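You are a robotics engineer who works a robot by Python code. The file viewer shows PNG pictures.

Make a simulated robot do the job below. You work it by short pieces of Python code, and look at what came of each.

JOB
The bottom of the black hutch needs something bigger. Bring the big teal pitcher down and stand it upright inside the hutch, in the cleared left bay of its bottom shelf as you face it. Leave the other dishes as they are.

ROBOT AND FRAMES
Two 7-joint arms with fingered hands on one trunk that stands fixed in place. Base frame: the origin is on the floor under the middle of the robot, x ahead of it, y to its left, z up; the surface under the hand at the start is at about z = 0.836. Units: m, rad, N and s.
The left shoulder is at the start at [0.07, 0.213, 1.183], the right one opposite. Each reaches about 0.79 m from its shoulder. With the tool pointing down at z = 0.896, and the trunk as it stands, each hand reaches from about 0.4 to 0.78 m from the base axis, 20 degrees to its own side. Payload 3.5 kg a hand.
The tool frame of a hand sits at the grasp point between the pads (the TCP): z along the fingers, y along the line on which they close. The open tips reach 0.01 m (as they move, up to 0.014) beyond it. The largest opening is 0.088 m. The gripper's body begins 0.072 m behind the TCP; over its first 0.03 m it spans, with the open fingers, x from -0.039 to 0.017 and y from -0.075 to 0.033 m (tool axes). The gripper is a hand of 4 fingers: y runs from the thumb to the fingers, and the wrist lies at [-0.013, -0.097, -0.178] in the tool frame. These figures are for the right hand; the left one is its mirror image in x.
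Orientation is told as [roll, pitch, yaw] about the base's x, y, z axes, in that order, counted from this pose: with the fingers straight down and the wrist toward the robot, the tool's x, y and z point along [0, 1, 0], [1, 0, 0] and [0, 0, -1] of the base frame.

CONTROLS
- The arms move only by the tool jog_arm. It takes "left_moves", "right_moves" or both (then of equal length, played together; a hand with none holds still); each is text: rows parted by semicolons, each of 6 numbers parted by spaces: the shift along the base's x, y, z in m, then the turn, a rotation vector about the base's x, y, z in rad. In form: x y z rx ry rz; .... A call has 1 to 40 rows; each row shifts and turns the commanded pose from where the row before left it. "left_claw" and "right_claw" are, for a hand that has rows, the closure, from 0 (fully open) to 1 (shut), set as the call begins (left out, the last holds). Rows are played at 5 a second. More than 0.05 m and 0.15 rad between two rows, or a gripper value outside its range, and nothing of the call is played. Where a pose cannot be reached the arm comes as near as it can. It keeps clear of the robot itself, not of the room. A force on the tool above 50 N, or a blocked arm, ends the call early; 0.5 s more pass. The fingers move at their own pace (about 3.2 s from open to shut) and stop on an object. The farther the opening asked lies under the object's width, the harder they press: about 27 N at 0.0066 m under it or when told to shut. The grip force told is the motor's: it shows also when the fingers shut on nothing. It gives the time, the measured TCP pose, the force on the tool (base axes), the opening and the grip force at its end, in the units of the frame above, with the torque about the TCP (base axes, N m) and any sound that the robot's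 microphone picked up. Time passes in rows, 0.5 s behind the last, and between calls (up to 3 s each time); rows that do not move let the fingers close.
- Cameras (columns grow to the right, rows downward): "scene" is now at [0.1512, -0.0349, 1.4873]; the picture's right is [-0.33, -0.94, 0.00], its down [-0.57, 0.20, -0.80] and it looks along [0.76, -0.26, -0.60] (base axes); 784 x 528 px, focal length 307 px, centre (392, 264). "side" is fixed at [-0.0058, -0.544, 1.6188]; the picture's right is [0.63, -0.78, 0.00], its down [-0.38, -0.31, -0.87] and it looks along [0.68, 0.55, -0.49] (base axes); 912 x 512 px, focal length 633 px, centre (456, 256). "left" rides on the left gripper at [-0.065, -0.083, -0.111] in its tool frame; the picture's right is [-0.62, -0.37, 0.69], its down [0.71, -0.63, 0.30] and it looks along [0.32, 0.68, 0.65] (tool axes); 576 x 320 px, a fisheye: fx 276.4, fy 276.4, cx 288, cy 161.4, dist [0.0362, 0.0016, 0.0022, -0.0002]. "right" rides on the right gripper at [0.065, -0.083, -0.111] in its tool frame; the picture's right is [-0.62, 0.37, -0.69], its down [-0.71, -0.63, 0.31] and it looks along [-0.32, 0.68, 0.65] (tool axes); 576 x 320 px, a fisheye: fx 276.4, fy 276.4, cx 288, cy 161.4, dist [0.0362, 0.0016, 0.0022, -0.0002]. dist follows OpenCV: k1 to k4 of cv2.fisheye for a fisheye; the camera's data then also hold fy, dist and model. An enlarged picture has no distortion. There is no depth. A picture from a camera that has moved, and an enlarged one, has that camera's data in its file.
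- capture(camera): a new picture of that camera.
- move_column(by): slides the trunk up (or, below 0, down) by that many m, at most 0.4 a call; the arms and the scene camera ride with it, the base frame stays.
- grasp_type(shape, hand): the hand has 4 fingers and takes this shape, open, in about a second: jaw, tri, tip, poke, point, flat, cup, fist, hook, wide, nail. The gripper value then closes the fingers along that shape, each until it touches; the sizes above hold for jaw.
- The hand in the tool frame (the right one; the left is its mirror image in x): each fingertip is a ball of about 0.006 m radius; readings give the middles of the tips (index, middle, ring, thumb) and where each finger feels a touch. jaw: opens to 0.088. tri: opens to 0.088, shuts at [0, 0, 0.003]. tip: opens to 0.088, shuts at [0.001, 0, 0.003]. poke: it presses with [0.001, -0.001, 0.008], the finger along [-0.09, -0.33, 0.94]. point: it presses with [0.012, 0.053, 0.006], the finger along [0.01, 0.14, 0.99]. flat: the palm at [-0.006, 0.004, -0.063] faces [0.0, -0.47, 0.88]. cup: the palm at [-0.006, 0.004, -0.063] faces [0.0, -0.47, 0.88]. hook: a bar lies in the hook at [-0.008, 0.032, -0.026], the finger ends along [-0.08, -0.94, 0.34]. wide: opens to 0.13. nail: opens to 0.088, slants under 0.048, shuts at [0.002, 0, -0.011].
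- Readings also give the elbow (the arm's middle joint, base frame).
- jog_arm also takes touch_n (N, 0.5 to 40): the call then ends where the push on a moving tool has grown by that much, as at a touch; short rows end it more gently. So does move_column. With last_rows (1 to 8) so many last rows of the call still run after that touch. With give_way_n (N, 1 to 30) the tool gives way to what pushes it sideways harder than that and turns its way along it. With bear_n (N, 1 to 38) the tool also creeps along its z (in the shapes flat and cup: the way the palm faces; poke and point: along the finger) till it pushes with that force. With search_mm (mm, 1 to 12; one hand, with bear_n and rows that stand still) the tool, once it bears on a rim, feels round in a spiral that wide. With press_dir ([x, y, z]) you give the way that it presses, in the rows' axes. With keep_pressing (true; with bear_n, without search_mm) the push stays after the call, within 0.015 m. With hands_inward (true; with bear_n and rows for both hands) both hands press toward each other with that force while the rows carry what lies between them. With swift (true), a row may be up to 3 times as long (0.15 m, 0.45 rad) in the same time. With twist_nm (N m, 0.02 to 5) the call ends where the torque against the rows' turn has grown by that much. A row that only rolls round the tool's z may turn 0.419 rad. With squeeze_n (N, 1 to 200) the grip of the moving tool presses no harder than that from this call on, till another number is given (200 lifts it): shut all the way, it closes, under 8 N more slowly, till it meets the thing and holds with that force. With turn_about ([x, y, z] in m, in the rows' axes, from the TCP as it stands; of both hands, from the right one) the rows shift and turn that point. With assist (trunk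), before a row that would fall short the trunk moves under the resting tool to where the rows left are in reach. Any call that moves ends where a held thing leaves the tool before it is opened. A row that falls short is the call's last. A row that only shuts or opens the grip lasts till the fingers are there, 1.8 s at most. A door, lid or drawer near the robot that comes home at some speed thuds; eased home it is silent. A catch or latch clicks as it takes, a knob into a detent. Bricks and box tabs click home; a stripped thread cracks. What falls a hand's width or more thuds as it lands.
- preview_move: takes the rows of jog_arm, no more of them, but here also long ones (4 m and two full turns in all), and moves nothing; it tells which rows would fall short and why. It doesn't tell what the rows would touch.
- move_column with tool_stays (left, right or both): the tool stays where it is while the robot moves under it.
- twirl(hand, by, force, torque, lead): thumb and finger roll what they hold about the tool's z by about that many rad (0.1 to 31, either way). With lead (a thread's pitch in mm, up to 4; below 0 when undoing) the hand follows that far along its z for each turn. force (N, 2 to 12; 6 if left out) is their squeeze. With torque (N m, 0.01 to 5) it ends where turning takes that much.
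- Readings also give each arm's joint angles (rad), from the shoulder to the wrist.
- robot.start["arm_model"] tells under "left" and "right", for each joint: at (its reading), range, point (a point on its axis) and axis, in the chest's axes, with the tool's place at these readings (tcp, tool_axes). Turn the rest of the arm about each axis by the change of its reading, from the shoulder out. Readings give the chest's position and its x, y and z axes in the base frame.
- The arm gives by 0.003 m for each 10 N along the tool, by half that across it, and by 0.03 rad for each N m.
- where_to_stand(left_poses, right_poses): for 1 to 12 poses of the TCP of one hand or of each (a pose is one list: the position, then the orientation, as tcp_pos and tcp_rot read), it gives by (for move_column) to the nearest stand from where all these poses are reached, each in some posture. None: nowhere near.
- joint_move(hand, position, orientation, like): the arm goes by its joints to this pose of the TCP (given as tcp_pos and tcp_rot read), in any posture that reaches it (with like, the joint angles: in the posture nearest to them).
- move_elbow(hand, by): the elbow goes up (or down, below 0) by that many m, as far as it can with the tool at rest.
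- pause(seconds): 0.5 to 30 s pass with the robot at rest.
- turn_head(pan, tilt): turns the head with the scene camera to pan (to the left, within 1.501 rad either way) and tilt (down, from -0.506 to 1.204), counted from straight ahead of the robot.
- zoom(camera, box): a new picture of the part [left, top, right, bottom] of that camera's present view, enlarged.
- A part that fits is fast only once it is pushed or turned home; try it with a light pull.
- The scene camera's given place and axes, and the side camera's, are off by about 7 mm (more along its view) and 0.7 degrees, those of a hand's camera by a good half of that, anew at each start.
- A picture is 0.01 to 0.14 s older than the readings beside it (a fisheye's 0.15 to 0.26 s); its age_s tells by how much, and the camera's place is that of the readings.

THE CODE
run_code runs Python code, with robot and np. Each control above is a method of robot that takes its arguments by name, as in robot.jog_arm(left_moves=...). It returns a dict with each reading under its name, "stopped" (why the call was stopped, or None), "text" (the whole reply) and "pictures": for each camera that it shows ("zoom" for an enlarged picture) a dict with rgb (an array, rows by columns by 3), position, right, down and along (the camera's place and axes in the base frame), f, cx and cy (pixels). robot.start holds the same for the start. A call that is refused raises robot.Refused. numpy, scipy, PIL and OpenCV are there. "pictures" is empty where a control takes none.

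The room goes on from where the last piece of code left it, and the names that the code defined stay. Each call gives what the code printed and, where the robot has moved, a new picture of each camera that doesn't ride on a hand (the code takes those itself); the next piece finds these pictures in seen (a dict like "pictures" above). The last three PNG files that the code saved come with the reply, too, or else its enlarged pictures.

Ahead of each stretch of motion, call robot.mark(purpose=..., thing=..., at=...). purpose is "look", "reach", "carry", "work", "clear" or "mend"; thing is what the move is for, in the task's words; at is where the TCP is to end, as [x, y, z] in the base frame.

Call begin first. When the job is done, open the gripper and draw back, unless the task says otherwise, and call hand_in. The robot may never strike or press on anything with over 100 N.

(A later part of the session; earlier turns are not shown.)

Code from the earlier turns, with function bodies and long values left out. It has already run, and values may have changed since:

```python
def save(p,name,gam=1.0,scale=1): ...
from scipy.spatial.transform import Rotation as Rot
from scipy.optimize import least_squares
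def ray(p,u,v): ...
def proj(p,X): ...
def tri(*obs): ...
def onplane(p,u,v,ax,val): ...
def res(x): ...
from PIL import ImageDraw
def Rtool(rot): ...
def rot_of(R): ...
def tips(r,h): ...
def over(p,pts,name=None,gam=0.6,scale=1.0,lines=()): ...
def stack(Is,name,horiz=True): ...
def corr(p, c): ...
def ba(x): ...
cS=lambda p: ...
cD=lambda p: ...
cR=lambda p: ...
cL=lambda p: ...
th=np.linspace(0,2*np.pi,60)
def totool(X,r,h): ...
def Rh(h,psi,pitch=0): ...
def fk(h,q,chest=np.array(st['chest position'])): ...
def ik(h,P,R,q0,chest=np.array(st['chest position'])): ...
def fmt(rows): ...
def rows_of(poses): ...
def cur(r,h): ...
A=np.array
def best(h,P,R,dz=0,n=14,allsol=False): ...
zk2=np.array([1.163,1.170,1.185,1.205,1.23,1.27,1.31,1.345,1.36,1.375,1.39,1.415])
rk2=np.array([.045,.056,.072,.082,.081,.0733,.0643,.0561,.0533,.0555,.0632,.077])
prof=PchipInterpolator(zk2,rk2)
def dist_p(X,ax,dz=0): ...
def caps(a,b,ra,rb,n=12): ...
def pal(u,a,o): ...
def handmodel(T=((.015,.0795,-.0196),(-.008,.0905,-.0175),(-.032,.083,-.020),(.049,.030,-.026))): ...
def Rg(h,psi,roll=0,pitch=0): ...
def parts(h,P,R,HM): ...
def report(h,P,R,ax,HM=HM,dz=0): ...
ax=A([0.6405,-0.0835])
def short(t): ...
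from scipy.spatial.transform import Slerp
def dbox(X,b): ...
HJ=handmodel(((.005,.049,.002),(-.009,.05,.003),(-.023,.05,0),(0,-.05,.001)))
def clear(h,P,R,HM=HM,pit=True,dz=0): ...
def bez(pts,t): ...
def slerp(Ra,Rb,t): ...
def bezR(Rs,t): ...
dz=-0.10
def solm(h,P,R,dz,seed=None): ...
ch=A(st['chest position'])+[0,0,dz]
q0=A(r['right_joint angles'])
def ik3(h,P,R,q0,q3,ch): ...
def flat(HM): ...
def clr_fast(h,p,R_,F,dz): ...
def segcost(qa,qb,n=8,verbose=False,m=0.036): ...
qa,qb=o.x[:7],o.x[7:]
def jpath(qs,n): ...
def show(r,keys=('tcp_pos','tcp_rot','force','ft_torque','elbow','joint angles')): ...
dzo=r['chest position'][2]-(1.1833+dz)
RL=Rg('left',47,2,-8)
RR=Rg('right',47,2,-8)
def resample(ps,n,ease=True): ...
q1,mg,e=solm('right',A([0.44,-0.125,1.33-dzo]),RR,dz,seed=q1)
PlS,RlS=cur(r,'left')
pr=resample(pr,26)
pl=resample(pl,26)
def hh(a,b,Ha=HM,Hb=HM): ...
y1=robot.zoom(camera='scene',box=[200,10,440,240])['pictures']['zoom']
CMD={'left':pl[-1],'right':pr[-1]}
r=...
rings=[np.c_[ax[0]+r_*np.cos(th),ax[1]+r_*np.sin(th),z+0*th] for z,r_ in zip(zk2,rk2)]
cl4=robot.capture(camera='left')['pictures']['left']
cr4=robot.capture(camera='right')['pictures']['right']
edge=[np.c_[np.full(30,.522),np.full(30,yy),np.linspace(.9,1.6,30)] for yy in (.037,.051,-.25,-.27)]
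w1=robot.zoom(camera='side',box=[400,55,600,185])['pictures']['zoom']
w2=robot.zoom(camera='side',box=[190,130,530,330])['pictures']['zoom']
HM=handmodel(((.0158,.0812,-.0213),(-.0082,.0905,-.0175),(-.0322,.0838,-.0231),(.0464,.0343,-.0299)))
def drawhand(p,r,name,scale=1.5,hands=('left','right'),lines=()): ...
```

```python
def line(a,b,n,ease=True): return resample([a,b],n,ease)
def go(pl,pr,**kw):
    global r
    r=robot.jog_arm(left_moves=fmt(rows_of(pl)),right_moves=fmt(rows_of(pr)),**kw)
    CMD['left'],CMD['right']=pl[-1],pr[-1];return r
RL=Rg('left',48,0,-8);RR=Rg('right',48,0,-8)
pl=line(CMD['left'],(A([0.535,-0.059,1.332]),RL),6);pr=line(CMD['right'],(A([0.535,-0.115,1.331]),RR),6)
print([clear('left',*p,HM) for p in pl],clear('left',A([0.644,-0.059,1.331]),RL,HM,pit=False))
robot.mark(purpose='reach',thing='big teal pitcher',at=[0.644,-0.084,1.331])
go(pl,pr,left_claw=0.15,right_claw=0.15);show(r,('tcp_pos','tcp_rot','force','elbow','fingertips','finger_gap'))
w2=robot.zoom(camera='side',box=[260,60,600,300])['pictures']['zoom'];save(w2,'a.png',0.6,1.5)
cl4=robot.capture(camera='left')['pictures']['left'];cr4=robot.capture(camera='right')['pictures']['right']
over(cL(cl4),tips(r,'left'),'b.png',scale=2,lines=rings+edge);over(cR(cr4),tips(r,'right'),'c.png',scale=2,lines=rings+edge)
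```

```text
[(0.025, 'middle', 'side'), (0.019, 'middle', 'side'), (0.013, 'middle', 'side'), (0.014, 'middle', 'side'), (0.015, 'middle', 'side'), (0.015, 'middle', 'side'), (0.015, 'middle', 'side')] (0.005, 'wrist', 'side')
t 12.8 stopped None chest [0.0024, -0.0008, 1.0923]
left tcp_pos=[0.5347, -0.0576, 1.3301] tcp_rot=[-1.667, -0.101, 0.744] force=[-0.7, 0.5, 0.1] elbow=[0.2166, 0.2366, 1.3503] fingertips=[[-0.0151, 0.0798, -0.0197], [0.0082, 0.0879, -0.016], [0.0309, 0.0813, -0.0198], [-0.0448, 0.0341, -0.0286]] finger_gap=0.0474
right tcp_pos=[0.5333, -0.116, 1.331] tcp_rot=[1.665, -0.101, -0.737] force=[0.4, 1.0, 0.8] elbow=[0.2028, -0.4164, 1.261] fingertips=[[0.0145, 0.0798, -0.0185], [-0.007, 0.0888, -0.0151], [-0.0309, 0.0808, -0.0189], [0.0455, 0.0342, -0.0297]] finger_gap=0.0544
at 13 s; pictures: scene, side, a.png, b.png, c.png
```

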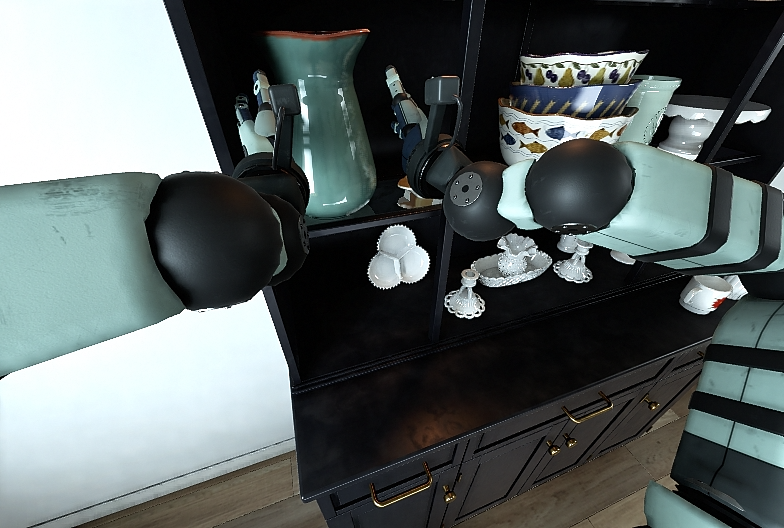

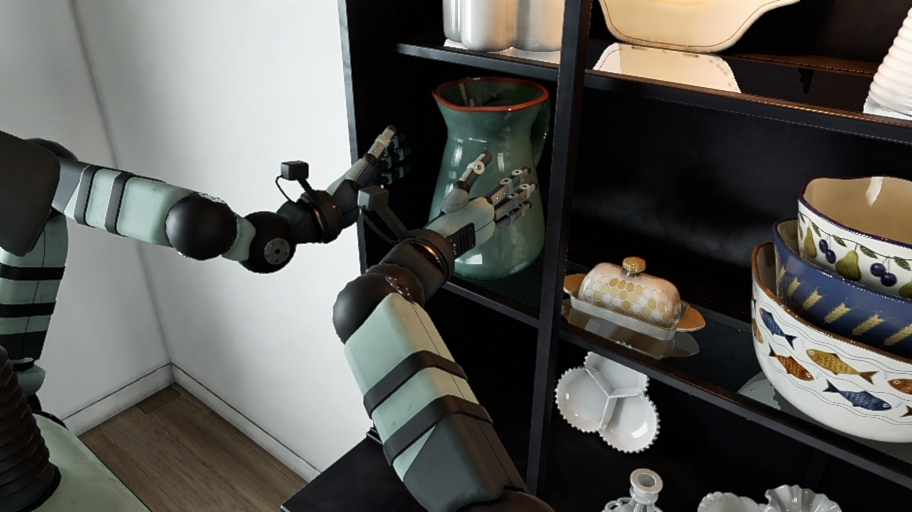

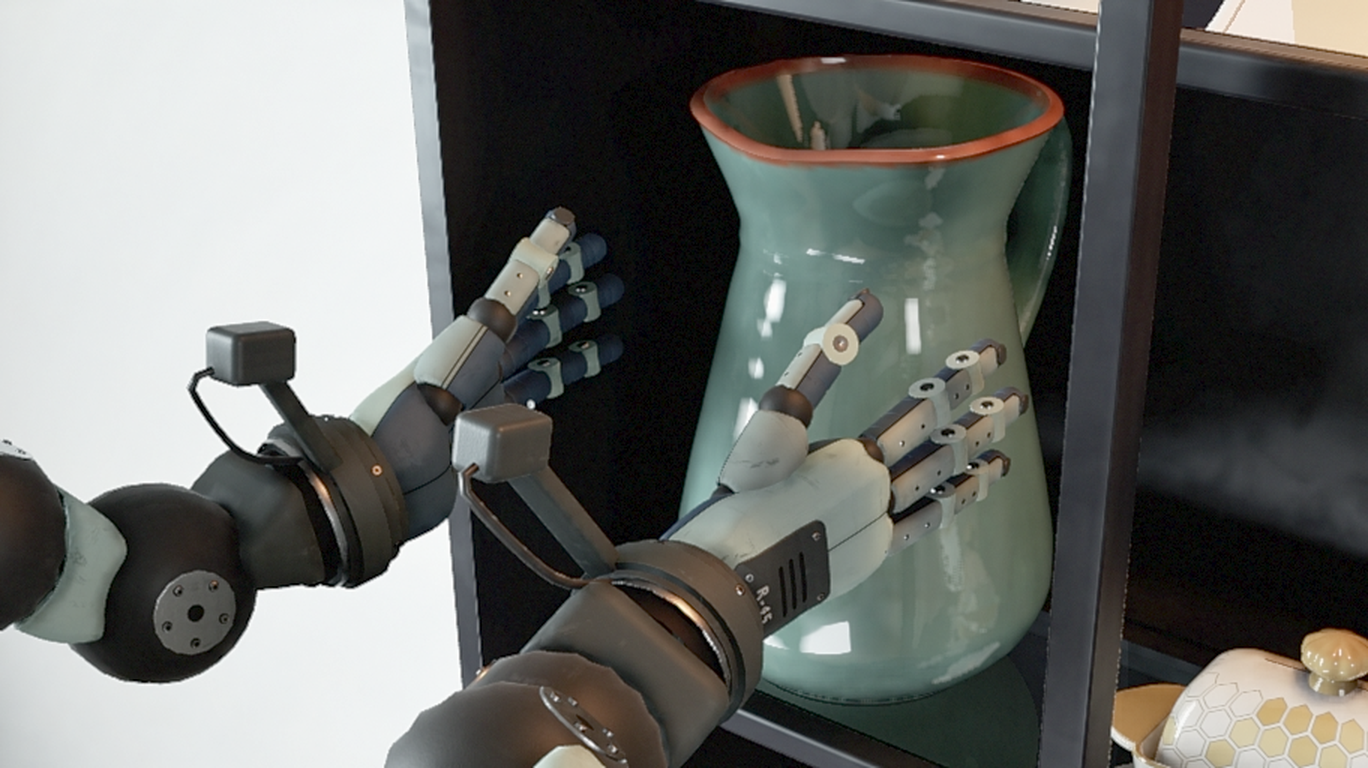

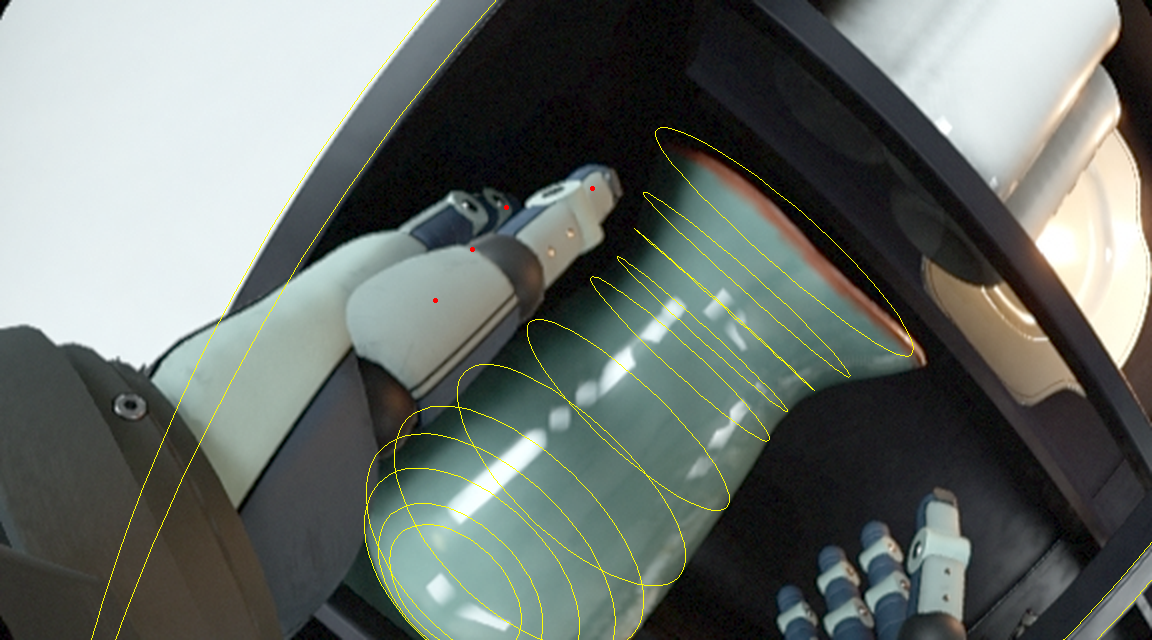

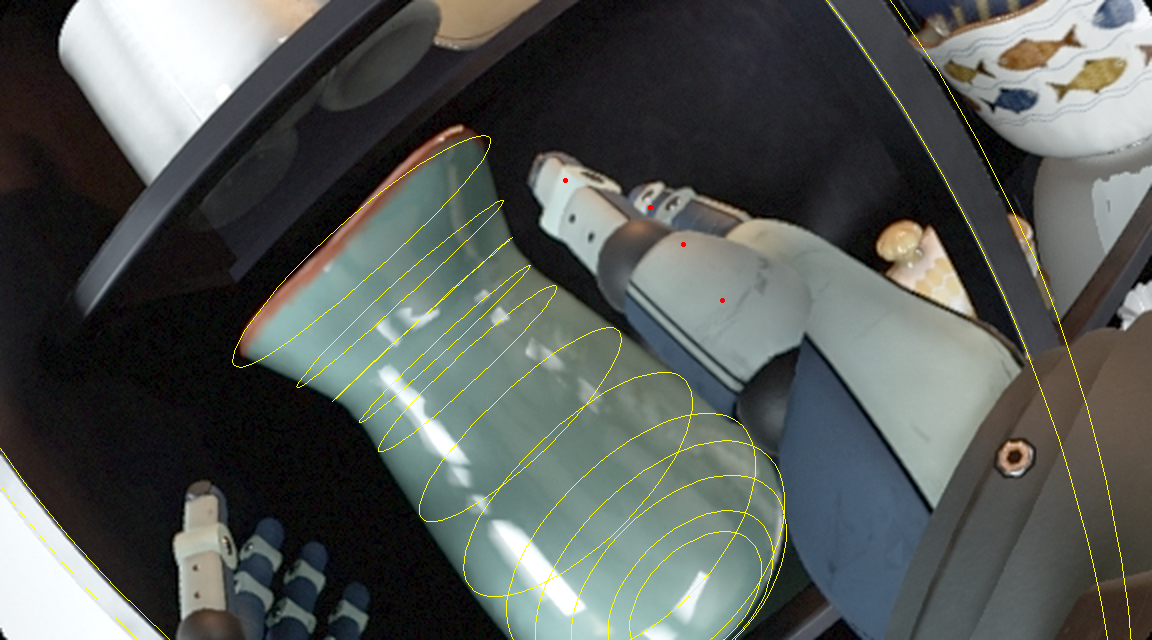

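```python
RL=Rg('left',47,0,-8);RR=Rg('right',48,0,-8)
pl=line(CMD['left'],(A([0.644,-0.0625,1.333]),RL),9);pr=line(CMD['right'],(A([0.645,-0.106,1.332]),RR),9)
print([clear('left',*p,HM) for p in pl]);print([clear('right',*p,HM) for p in pr])
print(short(robot.preview_move(left_moves=fmt(rows_of(pl)),right_moves=fmt(rows_of(pr)))['text']))
robot.mark(purpose='reach',thing='big teal pitcher',at=[0.644,-0.084,1.332])
go(pl,pr,left_claw=0.45,right_claw=0.45);show(r,('tcp_pos','tcp_rot','force','elbow','fingertips','joint angles'))
def look(box=[300,60,640,300],lines=None):
    global w2,cl4,cr4
    L=rings if lines is None else lines
    w2=robot.zoom(camera='side',box=box)['pictures']['zoom'];over(cD(w2),[],'a.png',scale=1.5,lines=L)
    cl4=robot.capture(camera='left')['pictures']['left'];cr4=robot.capture(camera='right')['pictures']['right']
    over(cL(cl4),tips(r,'left'),'b.png',scale=2,lines=L);over(cR(cr4),tips(r,'right'),'c.png',scale=2,lines=L)
look()
```

```text
[(0.015, 'middle', 'side'), (0.016, 'middle', 'side'), (0.016, 'middle', 'side'), (0.016, 'middle', 'side'), (0.017, 'middle', 'side'), (0.015, 'thumb', 'pitcher'), (0.008, 'thumb', 'pitcher'), (0.004, 'thumb', 'pitcher'), (0.002, 'thumb', 'pitcher'), (0.002, 'thumb', 'pitcher')]
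[(0.045, 'ring', 'pitcher'), (0.043, 'ring', 'pitcher'), (0.038, 'ring', 'pitcher'), (0.033, 'ring', 'pitcher'), (0.027, 'thumb', 'pitcher'), (0.018, 'thumb', 'pitcher'), (0.011, 'thumb', 'pitcher'), (0.006, 'thumb', 'pitcher'), (0.004, 'thumb', 'pitcher'), (0.004, 'thumb', 'pitcher')]
every row is in reach
t 15.0 stopped None chest [0.0045, -0.0008, 1.0942]
left tcp_pos=[0.6456, -0.0605, 1.3298] tcp_rot=[-1.664, -0.101, 0.753] force=[-0.5, -0.5, 0.0] elbow=[0.261, 0.2148, 1.3199] fingertips=[[-0.0152, 0.0729, -0.0118], [0.008, 0.08, -0.0074], [0.0298, 0.0738, -0.0114], [-0.0448, 0.0341, -0.0286]] joint angles=[2.484, 0.091, 1.075, 1.4, 0.649, 0.625, 1.129]
right tcp_pos=[0.642, -0.1032, 1.3306] tcp_rot=[1.665, -0.101, -0.736] force=[0.2, -0.5, 0.0] elbow=[0.254, -0.3824, 1.2542] fingertips=[[0.0147, 0.0727, -0.0124], [-0.0074, 0.0809, -0.0071], [-0.0299, 0.0739, -0.0115], [0.0455, 0.0342, -0.0297]] joint angles=[2.307, 0.696, 1.333, 1.682, 0.485, 0.625, 0.581]
at 15 s; pictures: scene, side, a.png, b.png, c.png
```

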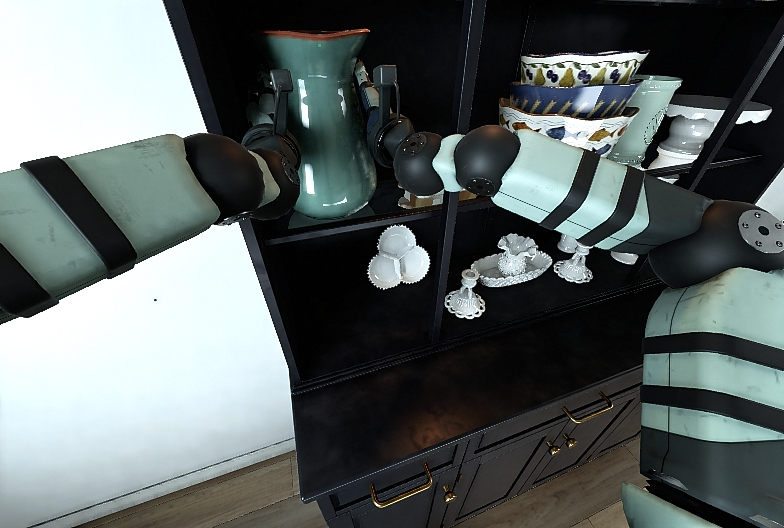

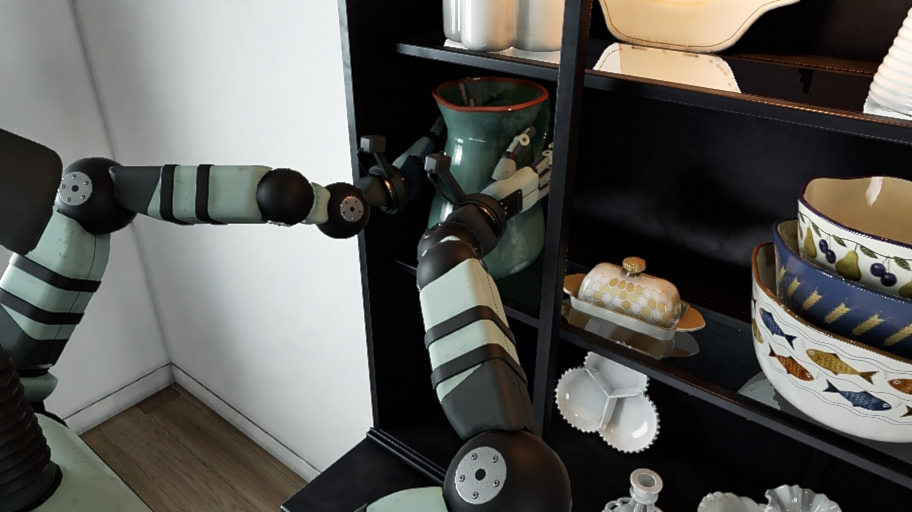

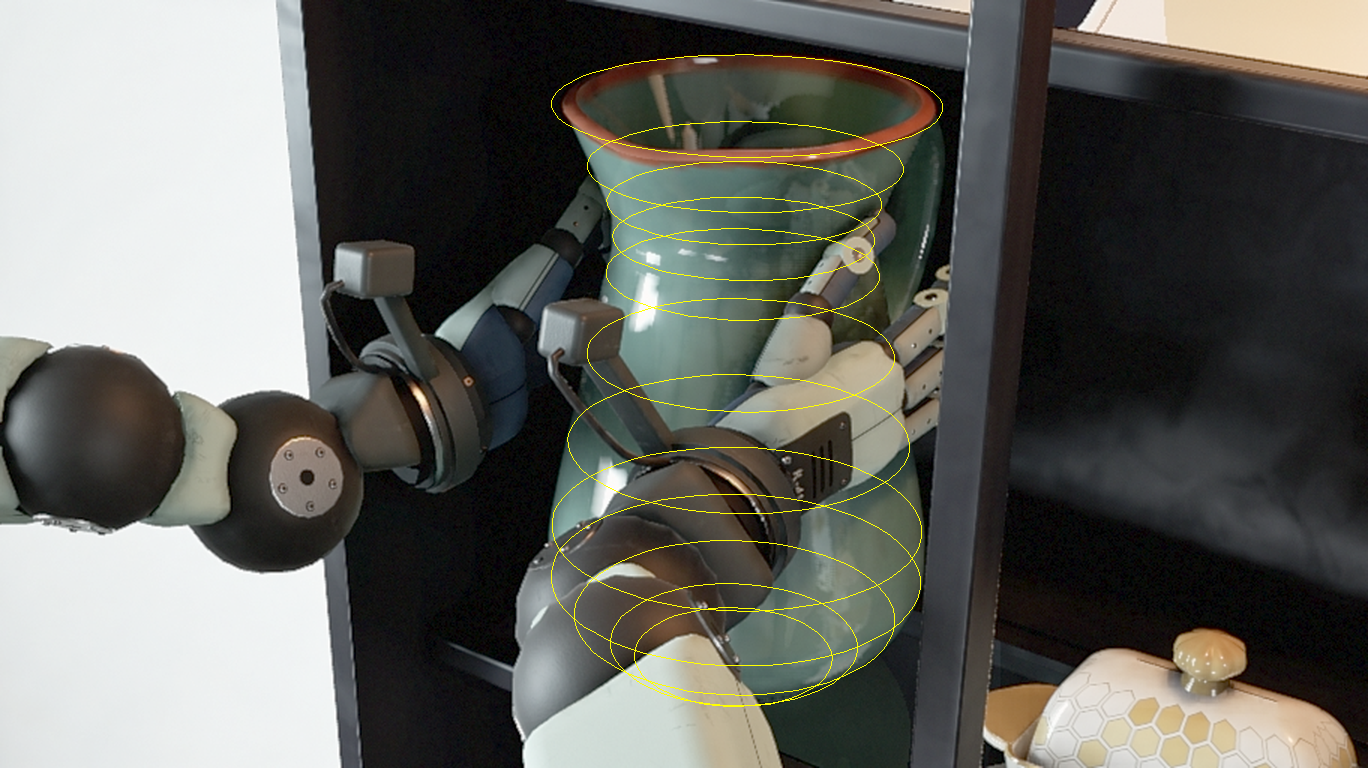

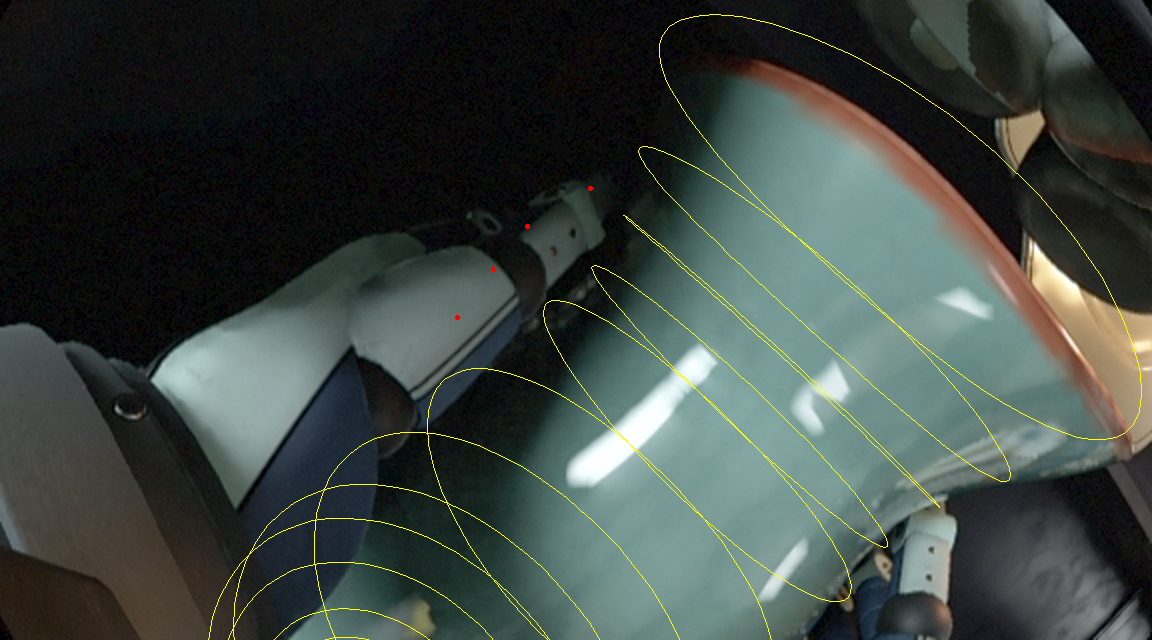

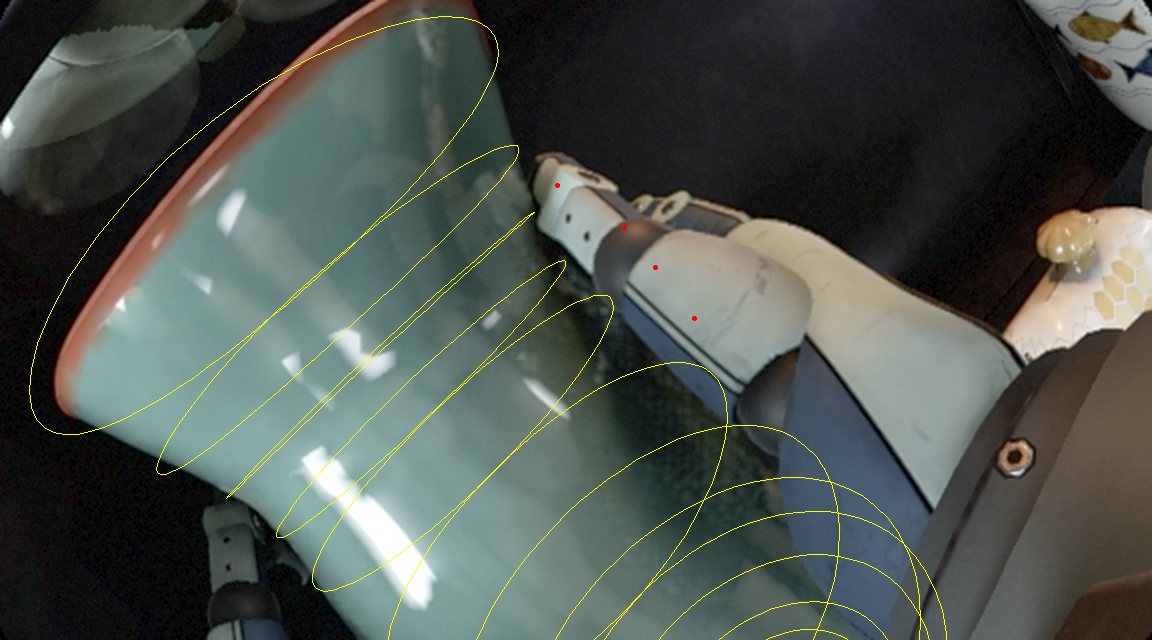

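```python
def sh(h,d): return (CMD[h][0]+A(d),CMD[h][1])
robot.mark(purpose='reach',thing='big teal pitcher',at=[0.644,-0.084,1.331])
go(line(CMD['left'],sh('left',[-0.001,-0.0055,0.0005]),6,False),line(CMD['right'],sh('right',[0.002,0.001,0]),6,False),left_claw=1.0,right_claw=1.0)
show(r,('tcp_pos','tcp_rot','force','ft_torque','fingertips','grasp_force'))
if r['stopped'] is None and max(np.linalg.norm(r['left_force']),np.linalg.norm(r['right_force']))<8:
    Z=fmt([np.zeros(6)]*5)
    r=robot.jog_arm(left_moves=Z,right_moves=Z,bear_n=8,hands_inward=True,turn_about=[0,0.018,0]);print(r['text'])
look()
```

```text
t 17.9 stopped None chest [0.0054, -0.0022, 1.0942]
left tcp_pos=[0.6462, -0.0623, 1.3322] tcp_rot=[-1.667, -0.1, 0.765] force=[2.9, 4.8, 2.3] ft_torque=[0.01, -0.05, 0.03] fingertips=[[-0.0085, 0.0189, 0.0006], [0.009, 0.02, 0.0062], [0.0236, 0.022, 0.0024], [-0.038, 0.0386, -0.0313]] grasp_force=27.2
right tcp_pos=[0.6464, -0.1041, 1.3317] tcp_rot=[1.667, -0.101, -0.745] force=[2.6, -4.5, 1.3] ft_torque=[-0.07, -0.05, -0.03] fingertips=[[0.009, 0.0175, -0.0015], [-0.008, 0.0195, 0.0061], [-0.0245, 0.0207, 0.0022], [0.038, 0.0387, -0.0319]] grasp_force=26.9
  >> left_touch: [[-0.007, 0.0152, -0.0006], [0.0084, 0.0156, 0.0043], [0.0248, 0.0176, 0.0008], -]
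  >> right_touch: [[0.0065, 0.0138, -0.001], [-0.0086, 0.0152, 0.0038], [-0.0248, 0.0172, 0.0007], -]
t: 19.4
left_tcp_pos: [0.646, -0.0617, 1.3326]
left_tcp_rot: [-1.664, -0.103, 0.759]
left_force: [3.2, 7.3, 3.0]
left_mean force: [2.74, 8.02, 2.74]
left_ft_torque: [0.15, -0.02, -0.18]
left_finger_gap: 0.0001
left_grasp_force: 15.1
left_shape: cup
left_fingertips: [[-0.0074, 0.0126, -0.0033], [0.0081, 0.0108, 0.0025], [0.0229, 0.0139, -0.0001], [-0.038, 0.0386, -0.0313]]
left_touch: [[-0.0049, 0.0079, -0.0045], [0.0087, 0.008, 0.001], [0.024, 0.0105, -0.0024], [-0.0107, -0.0189, -0.0658]]
left_joint angles: [2.485, 0.079, 1.082, 1.386, 0.663, 0.623, 1.131]
left_elbow: [0.2604, 0.2102, 1.3198]
right_tcp_pos: [0.646, -0.1045, 1.3328]
right_tcp_rot: [1.665, -0.104, -0.739]
right_force: [1.9, -7.1, 2.4]
right_mean force: [3.19, -7.22, 2.51]
right_ft_torque: [-0.17, -0.02, 0.23]
right_finger_gap: 0.0
right_grasp_force: 16.5
right_shape: cup
right_fingertips: [[0.0069, 0.0133, -0.0022], [-0.0088, 0.0112, 0.0018], [-0.0235, 0.014, -0.0011], [0.038, 0.0387, -0.0319]]
right_touch: [-, [-0.0072, 0.0088, -0.0002], [-0.0234, 0.011, -0.0024], [0.0073, -0.0242, -0.0708]]
right_joint angles: [2.306, 0.689, 1.332, 1.665, 0.476, 0.616, 0.572]
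right_elbow: [0.2581, -0.3778, 1.2513]
left joints allow a turn about the tool's z of: [1.047, -3.665]
right joints allow a turn about the tool's z of: [4.014, -2.094]
trunk travel left (down, up): [-0.656, 0.184]
chest position: [0.0054, -0.002, 1.0942]
chest axes: [[1.0, 0.0, -0.0043], [0.0, 1.0, 0.0006], [0.0043, -0.0006, 1.0]]
head pan, tilt: [-0.335, 0.641]
at 19 s; pictures: scene, side, a.png, b.png, c.png
```

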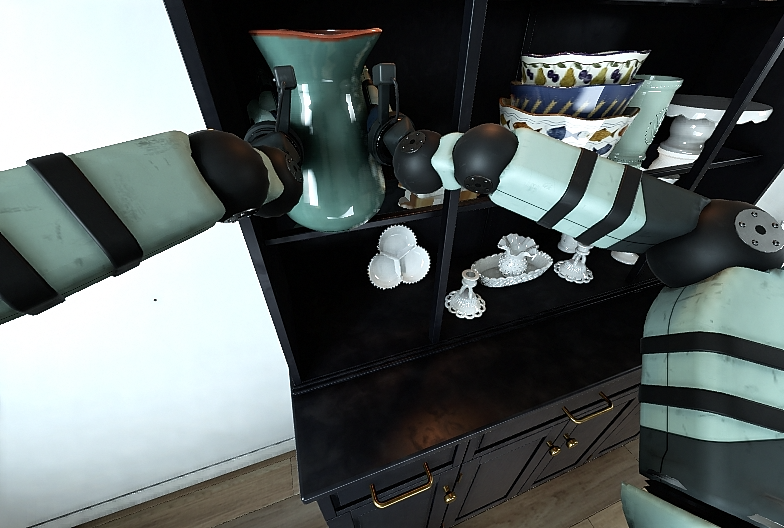

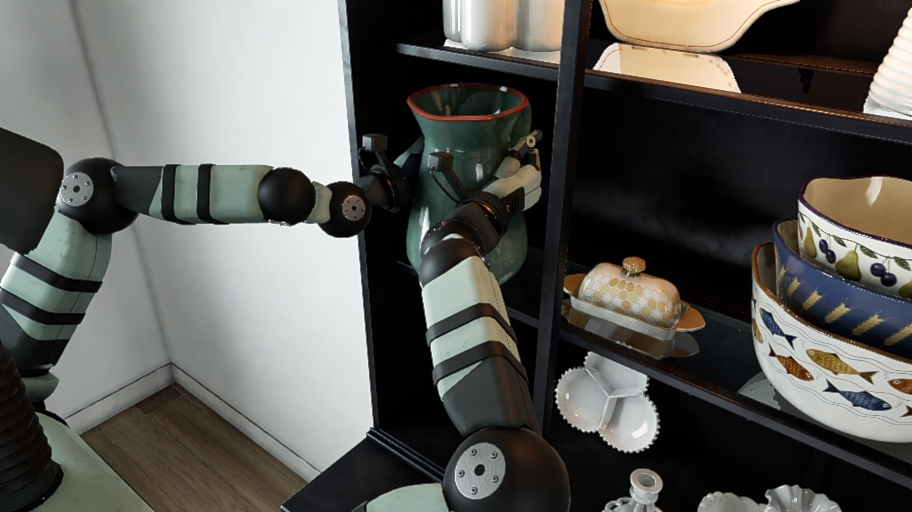

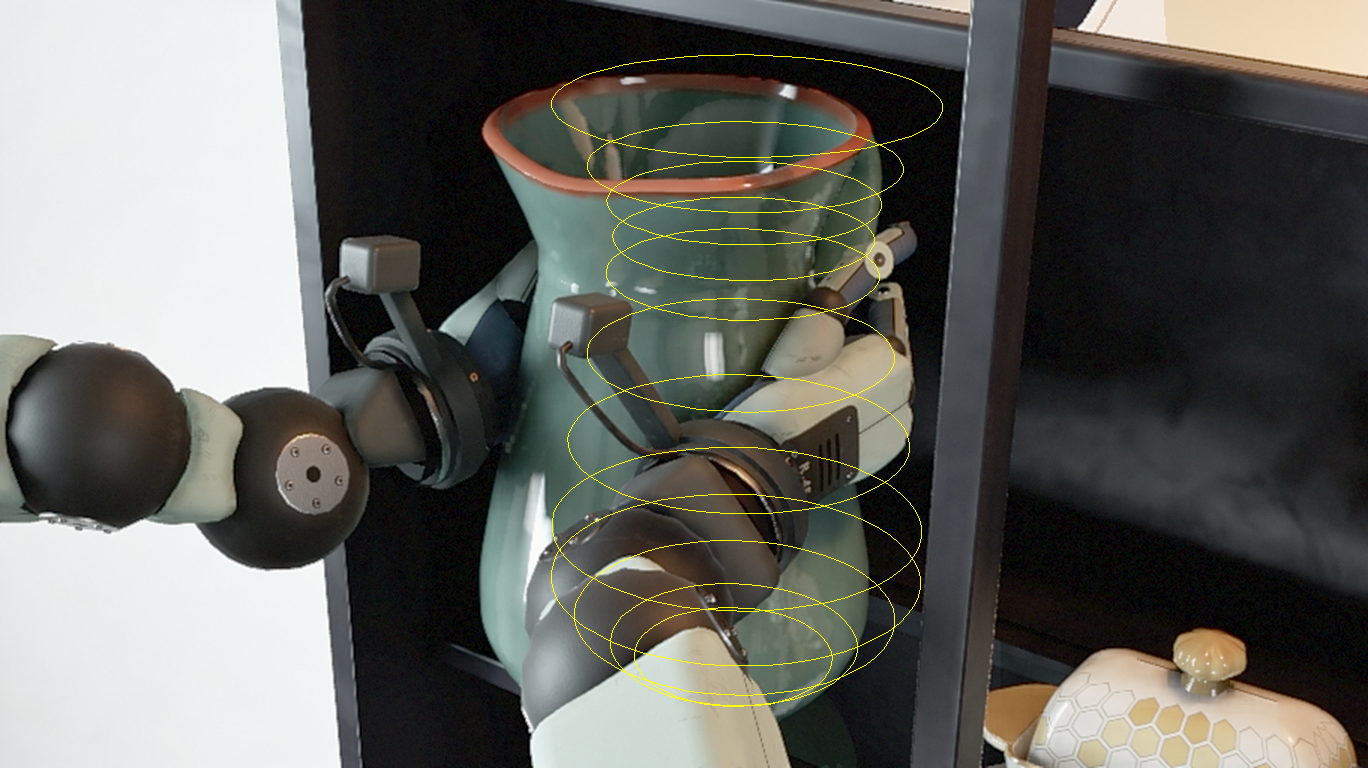

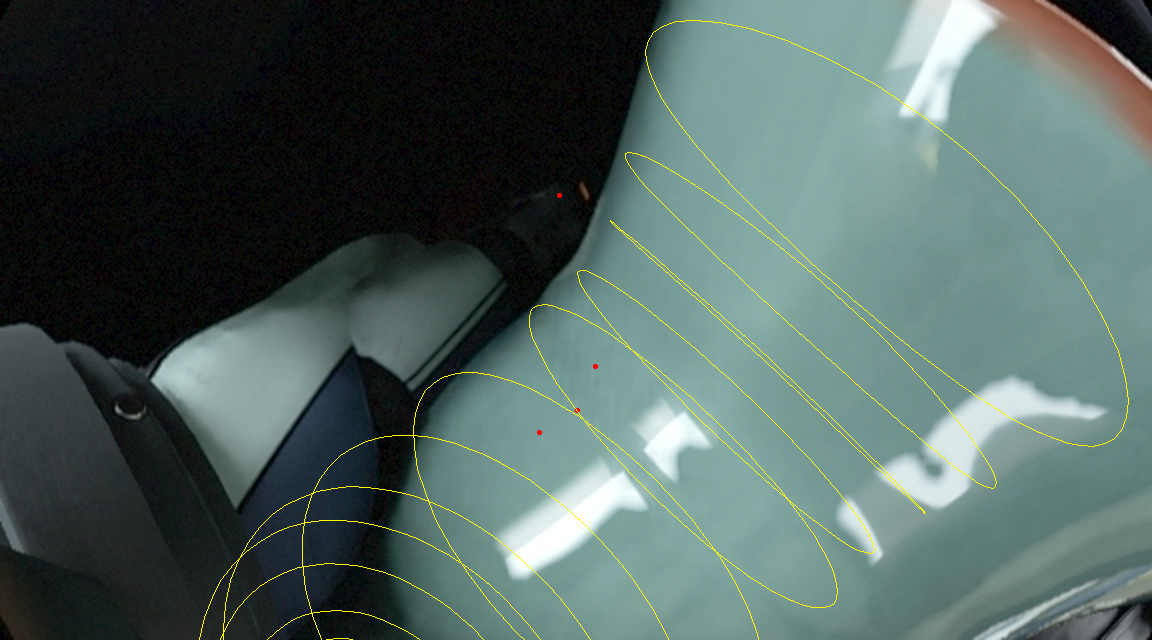

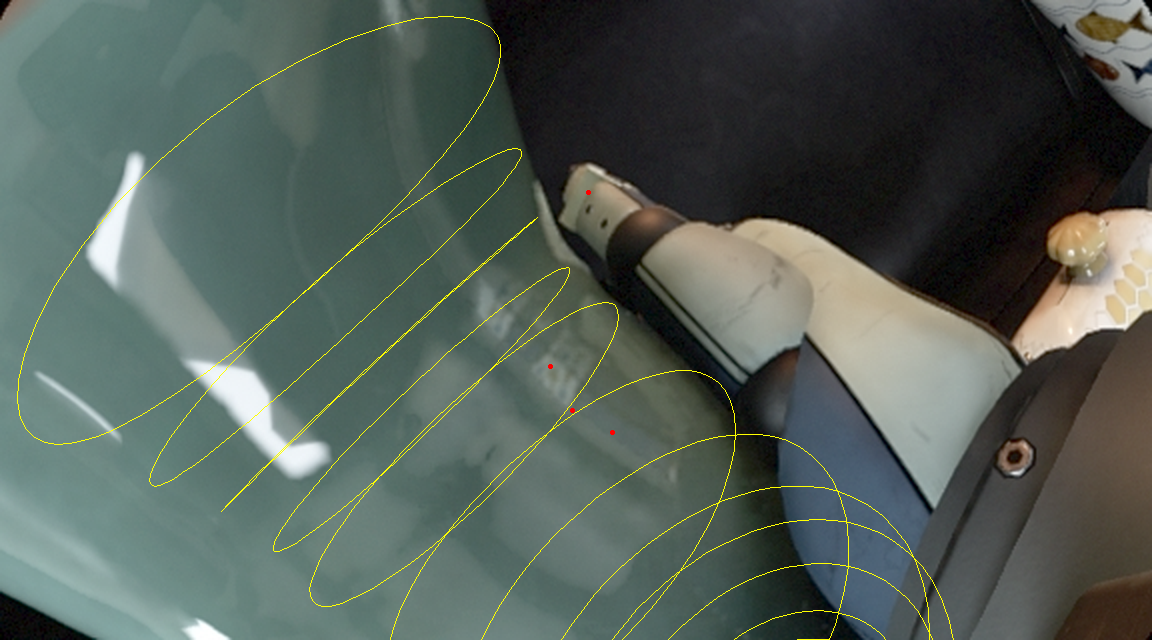

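```python
print(r['text'].count('\n'))
def ringsat(P,tilt=(0,0)):
    Rt=Rot.from_rotvec([tilt[0],tilt[1],0]).as_matrix()
    return [(x-[ax[0],ax[1],1.163])@Rt.T+P for x in rings]
def fitpose(ob,x0,fixz=None):
    rs=[ray(*o) for o in ob];tt=np.linspace(0.03,1.3,2600)
    def f(x):
        Rt=Rot.from_rotvec([x[3],x[4],0]).as_matrix();out=[]
        for o,d in rs:
            X=(o+tt[:,None]*d-x[:3])@Rt;z=X[:,2]+1.163;zc=np.clip(z,zk2[0],zk2[-1])
            out.append((np.hypot(X[:,0],X[:,1])-prof(zc)+3*abs(z-zc)).min())
        return np.r_[out,0 if fixz is None else x[2]-fixz]
    s_=least_squares(f,np.r_[x0,0.001,0.001],diff_step=None,x_scale=[1,1,1,5,5]);return s_.x,s_.fun
ob=[(cD(w2),u/1.5,v/1.5) for u,v in [(505,178),(528,225),(538,255),(535,300),(525,350),(490,500),(480,580),(486,640),(505,675),(866,560),(865,630),(845,675),(800,708)]]
v1=robot.zoom(camera='scene',box=[190,10,450,250])['pictures']['zoom']
over(cS(v1),[],'a.png',scale=1.5,lines=ringsat(A([0.593,-0.0835,1.163])))
over(cD(w2),[],'b.png',scale=1.5,lines=ringsat(A([0.593,-0.0835,1.163])))
print(fitpose(ob,[0.593,-0.0835,1.163],1.163))
for h in ('left','right'):
    HMc=handmodel(A(r[h+'_fingertips'])*[1 if h=='right' else -1,1,1]);print(report(h,*cur(r,h),A([0.593,-0.0835]),HMc))
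ref_l,ref_r,ref_s=cl4,cr4,v1;r_grasp=r
```

```text
30
(array([ 0.59434051, -0.08416878,  1.1633085 , -0.00478655,  0.00905123]), array([-0.00101734,  0.00117362,  0.00045064, -0.00034239, -0.00068477,
        0.00052751,  0.00050176, -0.00019935,  0.00068053,  0.00047581,
        0.00066823,  0.00169378, -0.00205665,  0.0003085 ]))
{'thumb': (-5.2, 108.0, 1.332, 0.077), 'index': (3.2, 38.0, 1.34, 0.092), 'middle': (1.8, 33.0, 1.325, 0.094), 'ring': (1.6, 39.0, 1.309, 0.094), 'palm': (-4.6, 108.0, 1.294, 0.095), 'wrist': (-9.9, 129.0, 1.305, 0.124), 'cam': (17.8, 153.0, 1.378, 0.069)}
{'thumb': (-4.8, 108.0, 1.333, 0.077), 'index': (3.7, 37.0, 1.34, 0.091), 'middle': (1.8, 33.0, 1.325, 0.094), 'ring': (1.3, 34.0, 1.31, 0.093), 'palm': (-4.2, 104.0, 1.294, 0.095), 'wrist': (-9.4, 128.0, 1.305, 0.127), 'cam': (18.3, 152.0, 1.378, 0.072)}
at 19 s; pictures: a.png, b.png
```

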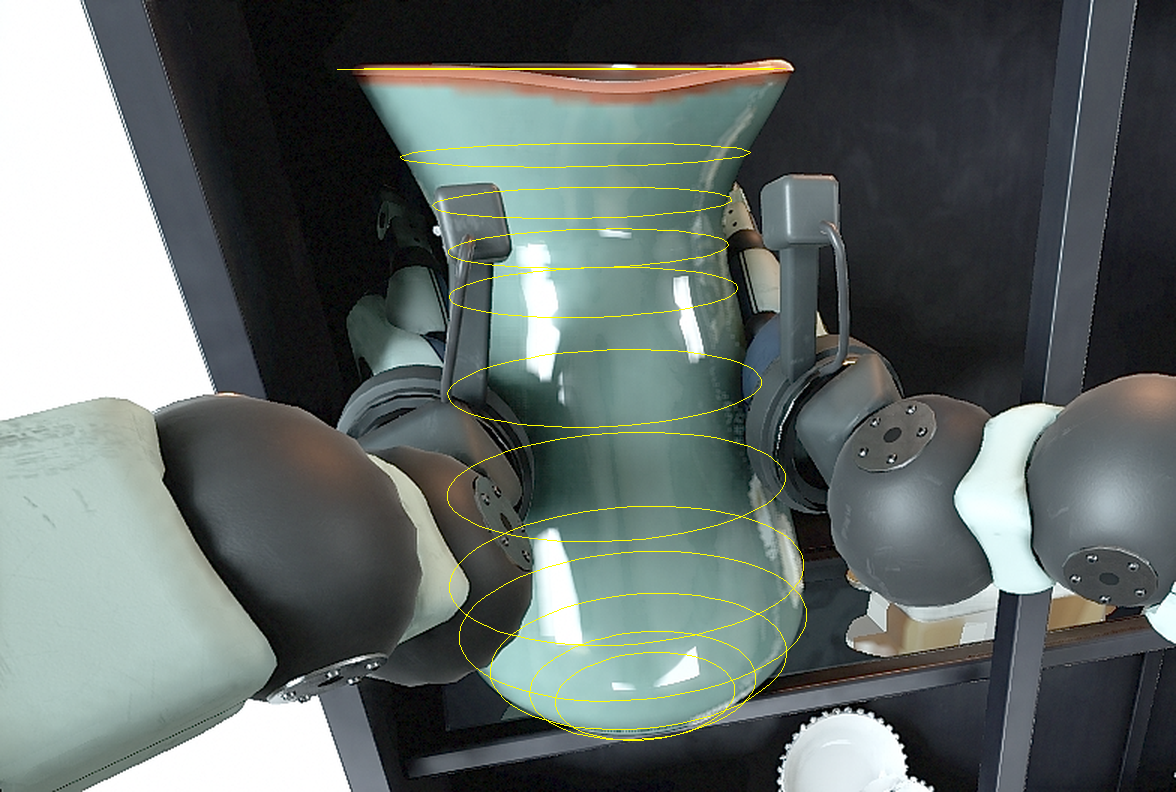

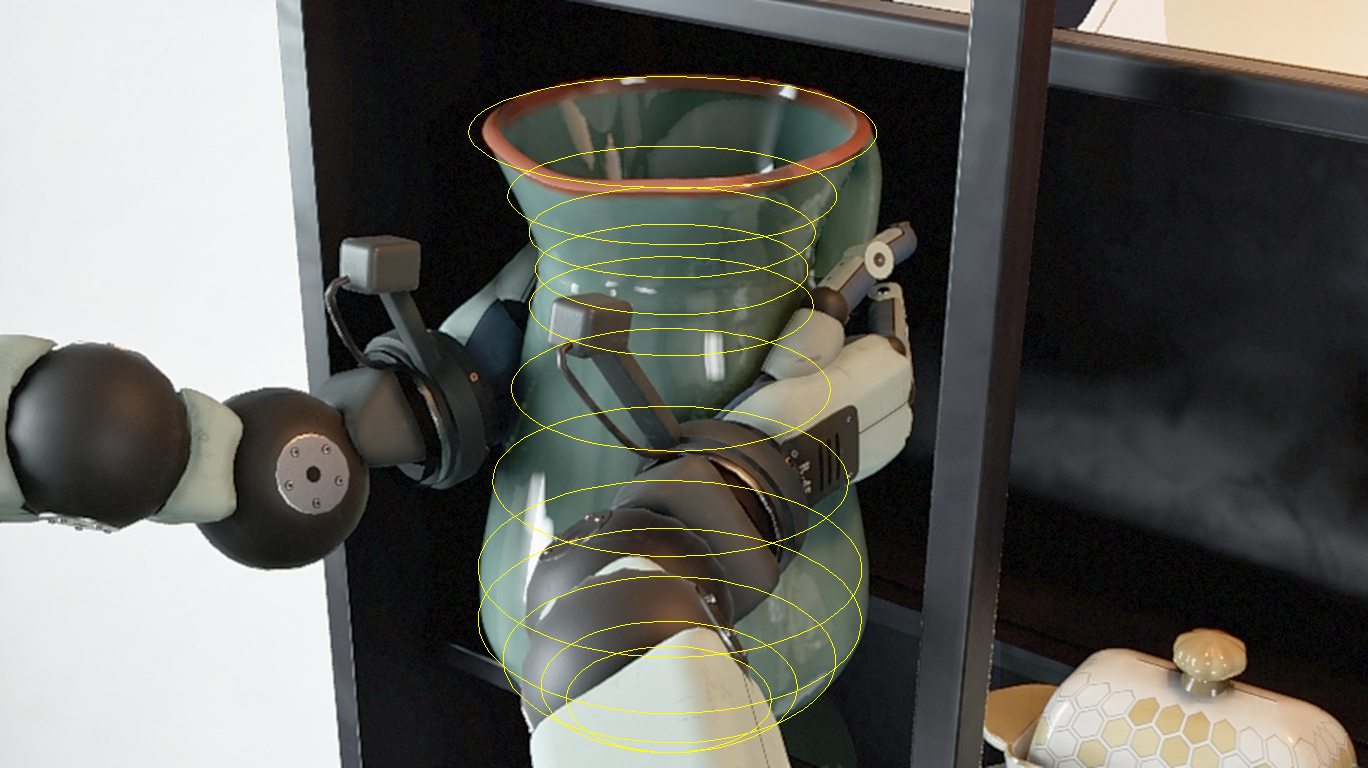

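```python
robot.mark(purpose='carry',thing='big teal pitcher',at=[0.646,-0.084,1.345])
rows=[np.zeros(6)]*3+[A([0,0,d_,0,0,0]) for d_ in (.001,.002,.003,.003,.002,.001)]+[np.zeros(6)]*2
r=robot.jog_arm(left_moves=fmt(rows),right_moves=fmt(rows),bear_n=20,hands_inward=True,turn_about=[-0.052,0.021,-0.01])
KE=('tcp_pos','tcp_rot','force','mean force','ft_torque','grasp_force','elbow')
show(r,KE)
def mid(r): return (A(r['left_tcp_pos'])+A(r['right_tcp_pos']))/2
off=A([0.594,-0.084,1.163])-mid(r_grasp)
def look2(box=[300,60,640,300],sbox=[190,0,450,250]):
    global w2,v1,cl4,cr4
    L=ringsat(mid(r)+off);print('expected base',(mid(r)+off).round(4))
    w2=robot.zoom(camera='side',box=box)['pictures']['zoom'];over(cD(w2),[],'a.png',scale=1.5,lines=L)
    v1=robot.zoom(camera='scene',box=sbox)['pictures']['zoom'];over(cS(v1),[],'b.png',scale=1.5,lines=L)
    cl4=robot.capture(camera='left')['pictures']['left'];cr4=robot.capture(camera='right')['pictures']['right']
    save(np.vstack([np.hstack([ref_l['rgb'],ref_r['rgb']]),np.hstack([cl4['rgb'],cr4['rgb']])]),'c.png',0.6)
look2()
```

```text
t 21.9 stopped None chest [0.0055, -0.0009, 1.0937]
left tcp_pos=[0.6456, -0.0668, 1.3413] tcp_rot=[-1.662, -0.105, 0.738] force=[-0.1, 19.2, -5.8] mean force=[-0.27, 19.14, -5.54] ft_torque=[0.19, -0.15, -1.06] grasp_force=9.9 elbow=[0.2567, 0.2084, 1.3214]
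right tcp_pos=[0.6465, -0.1027, 1.3416] tcp_rot=[1.661, -0.104, -0.723] force=[1.3, -19.3, -5.0] mean force=[0.14, -18.62, -5.57] ft_torque=[-0.16, -0.17, 1.0] grasp_force=10.6 elbow=[0.259, -0.3764, 1.2539]
  >> left_touch: [[-0.0064, 0.0075, -0.0053], [0.008, 0.0063, -0.0004], [0.0239, 0.0091, -0.0024], [-0.011, -0.0175, -0.0663]]
  >> right_touch: [[0.0059, 0.0073, -0.005], [-0.0089, 0.0071, -0.0011], [-0.0229, 0.0093, -0.002], [0.0116, -0.0185, -0.0664]]
expected base [ 0.594  -0.0856  1.1718]
at 22 s; pictures: scene, side, a.png, b.png, c.png
```

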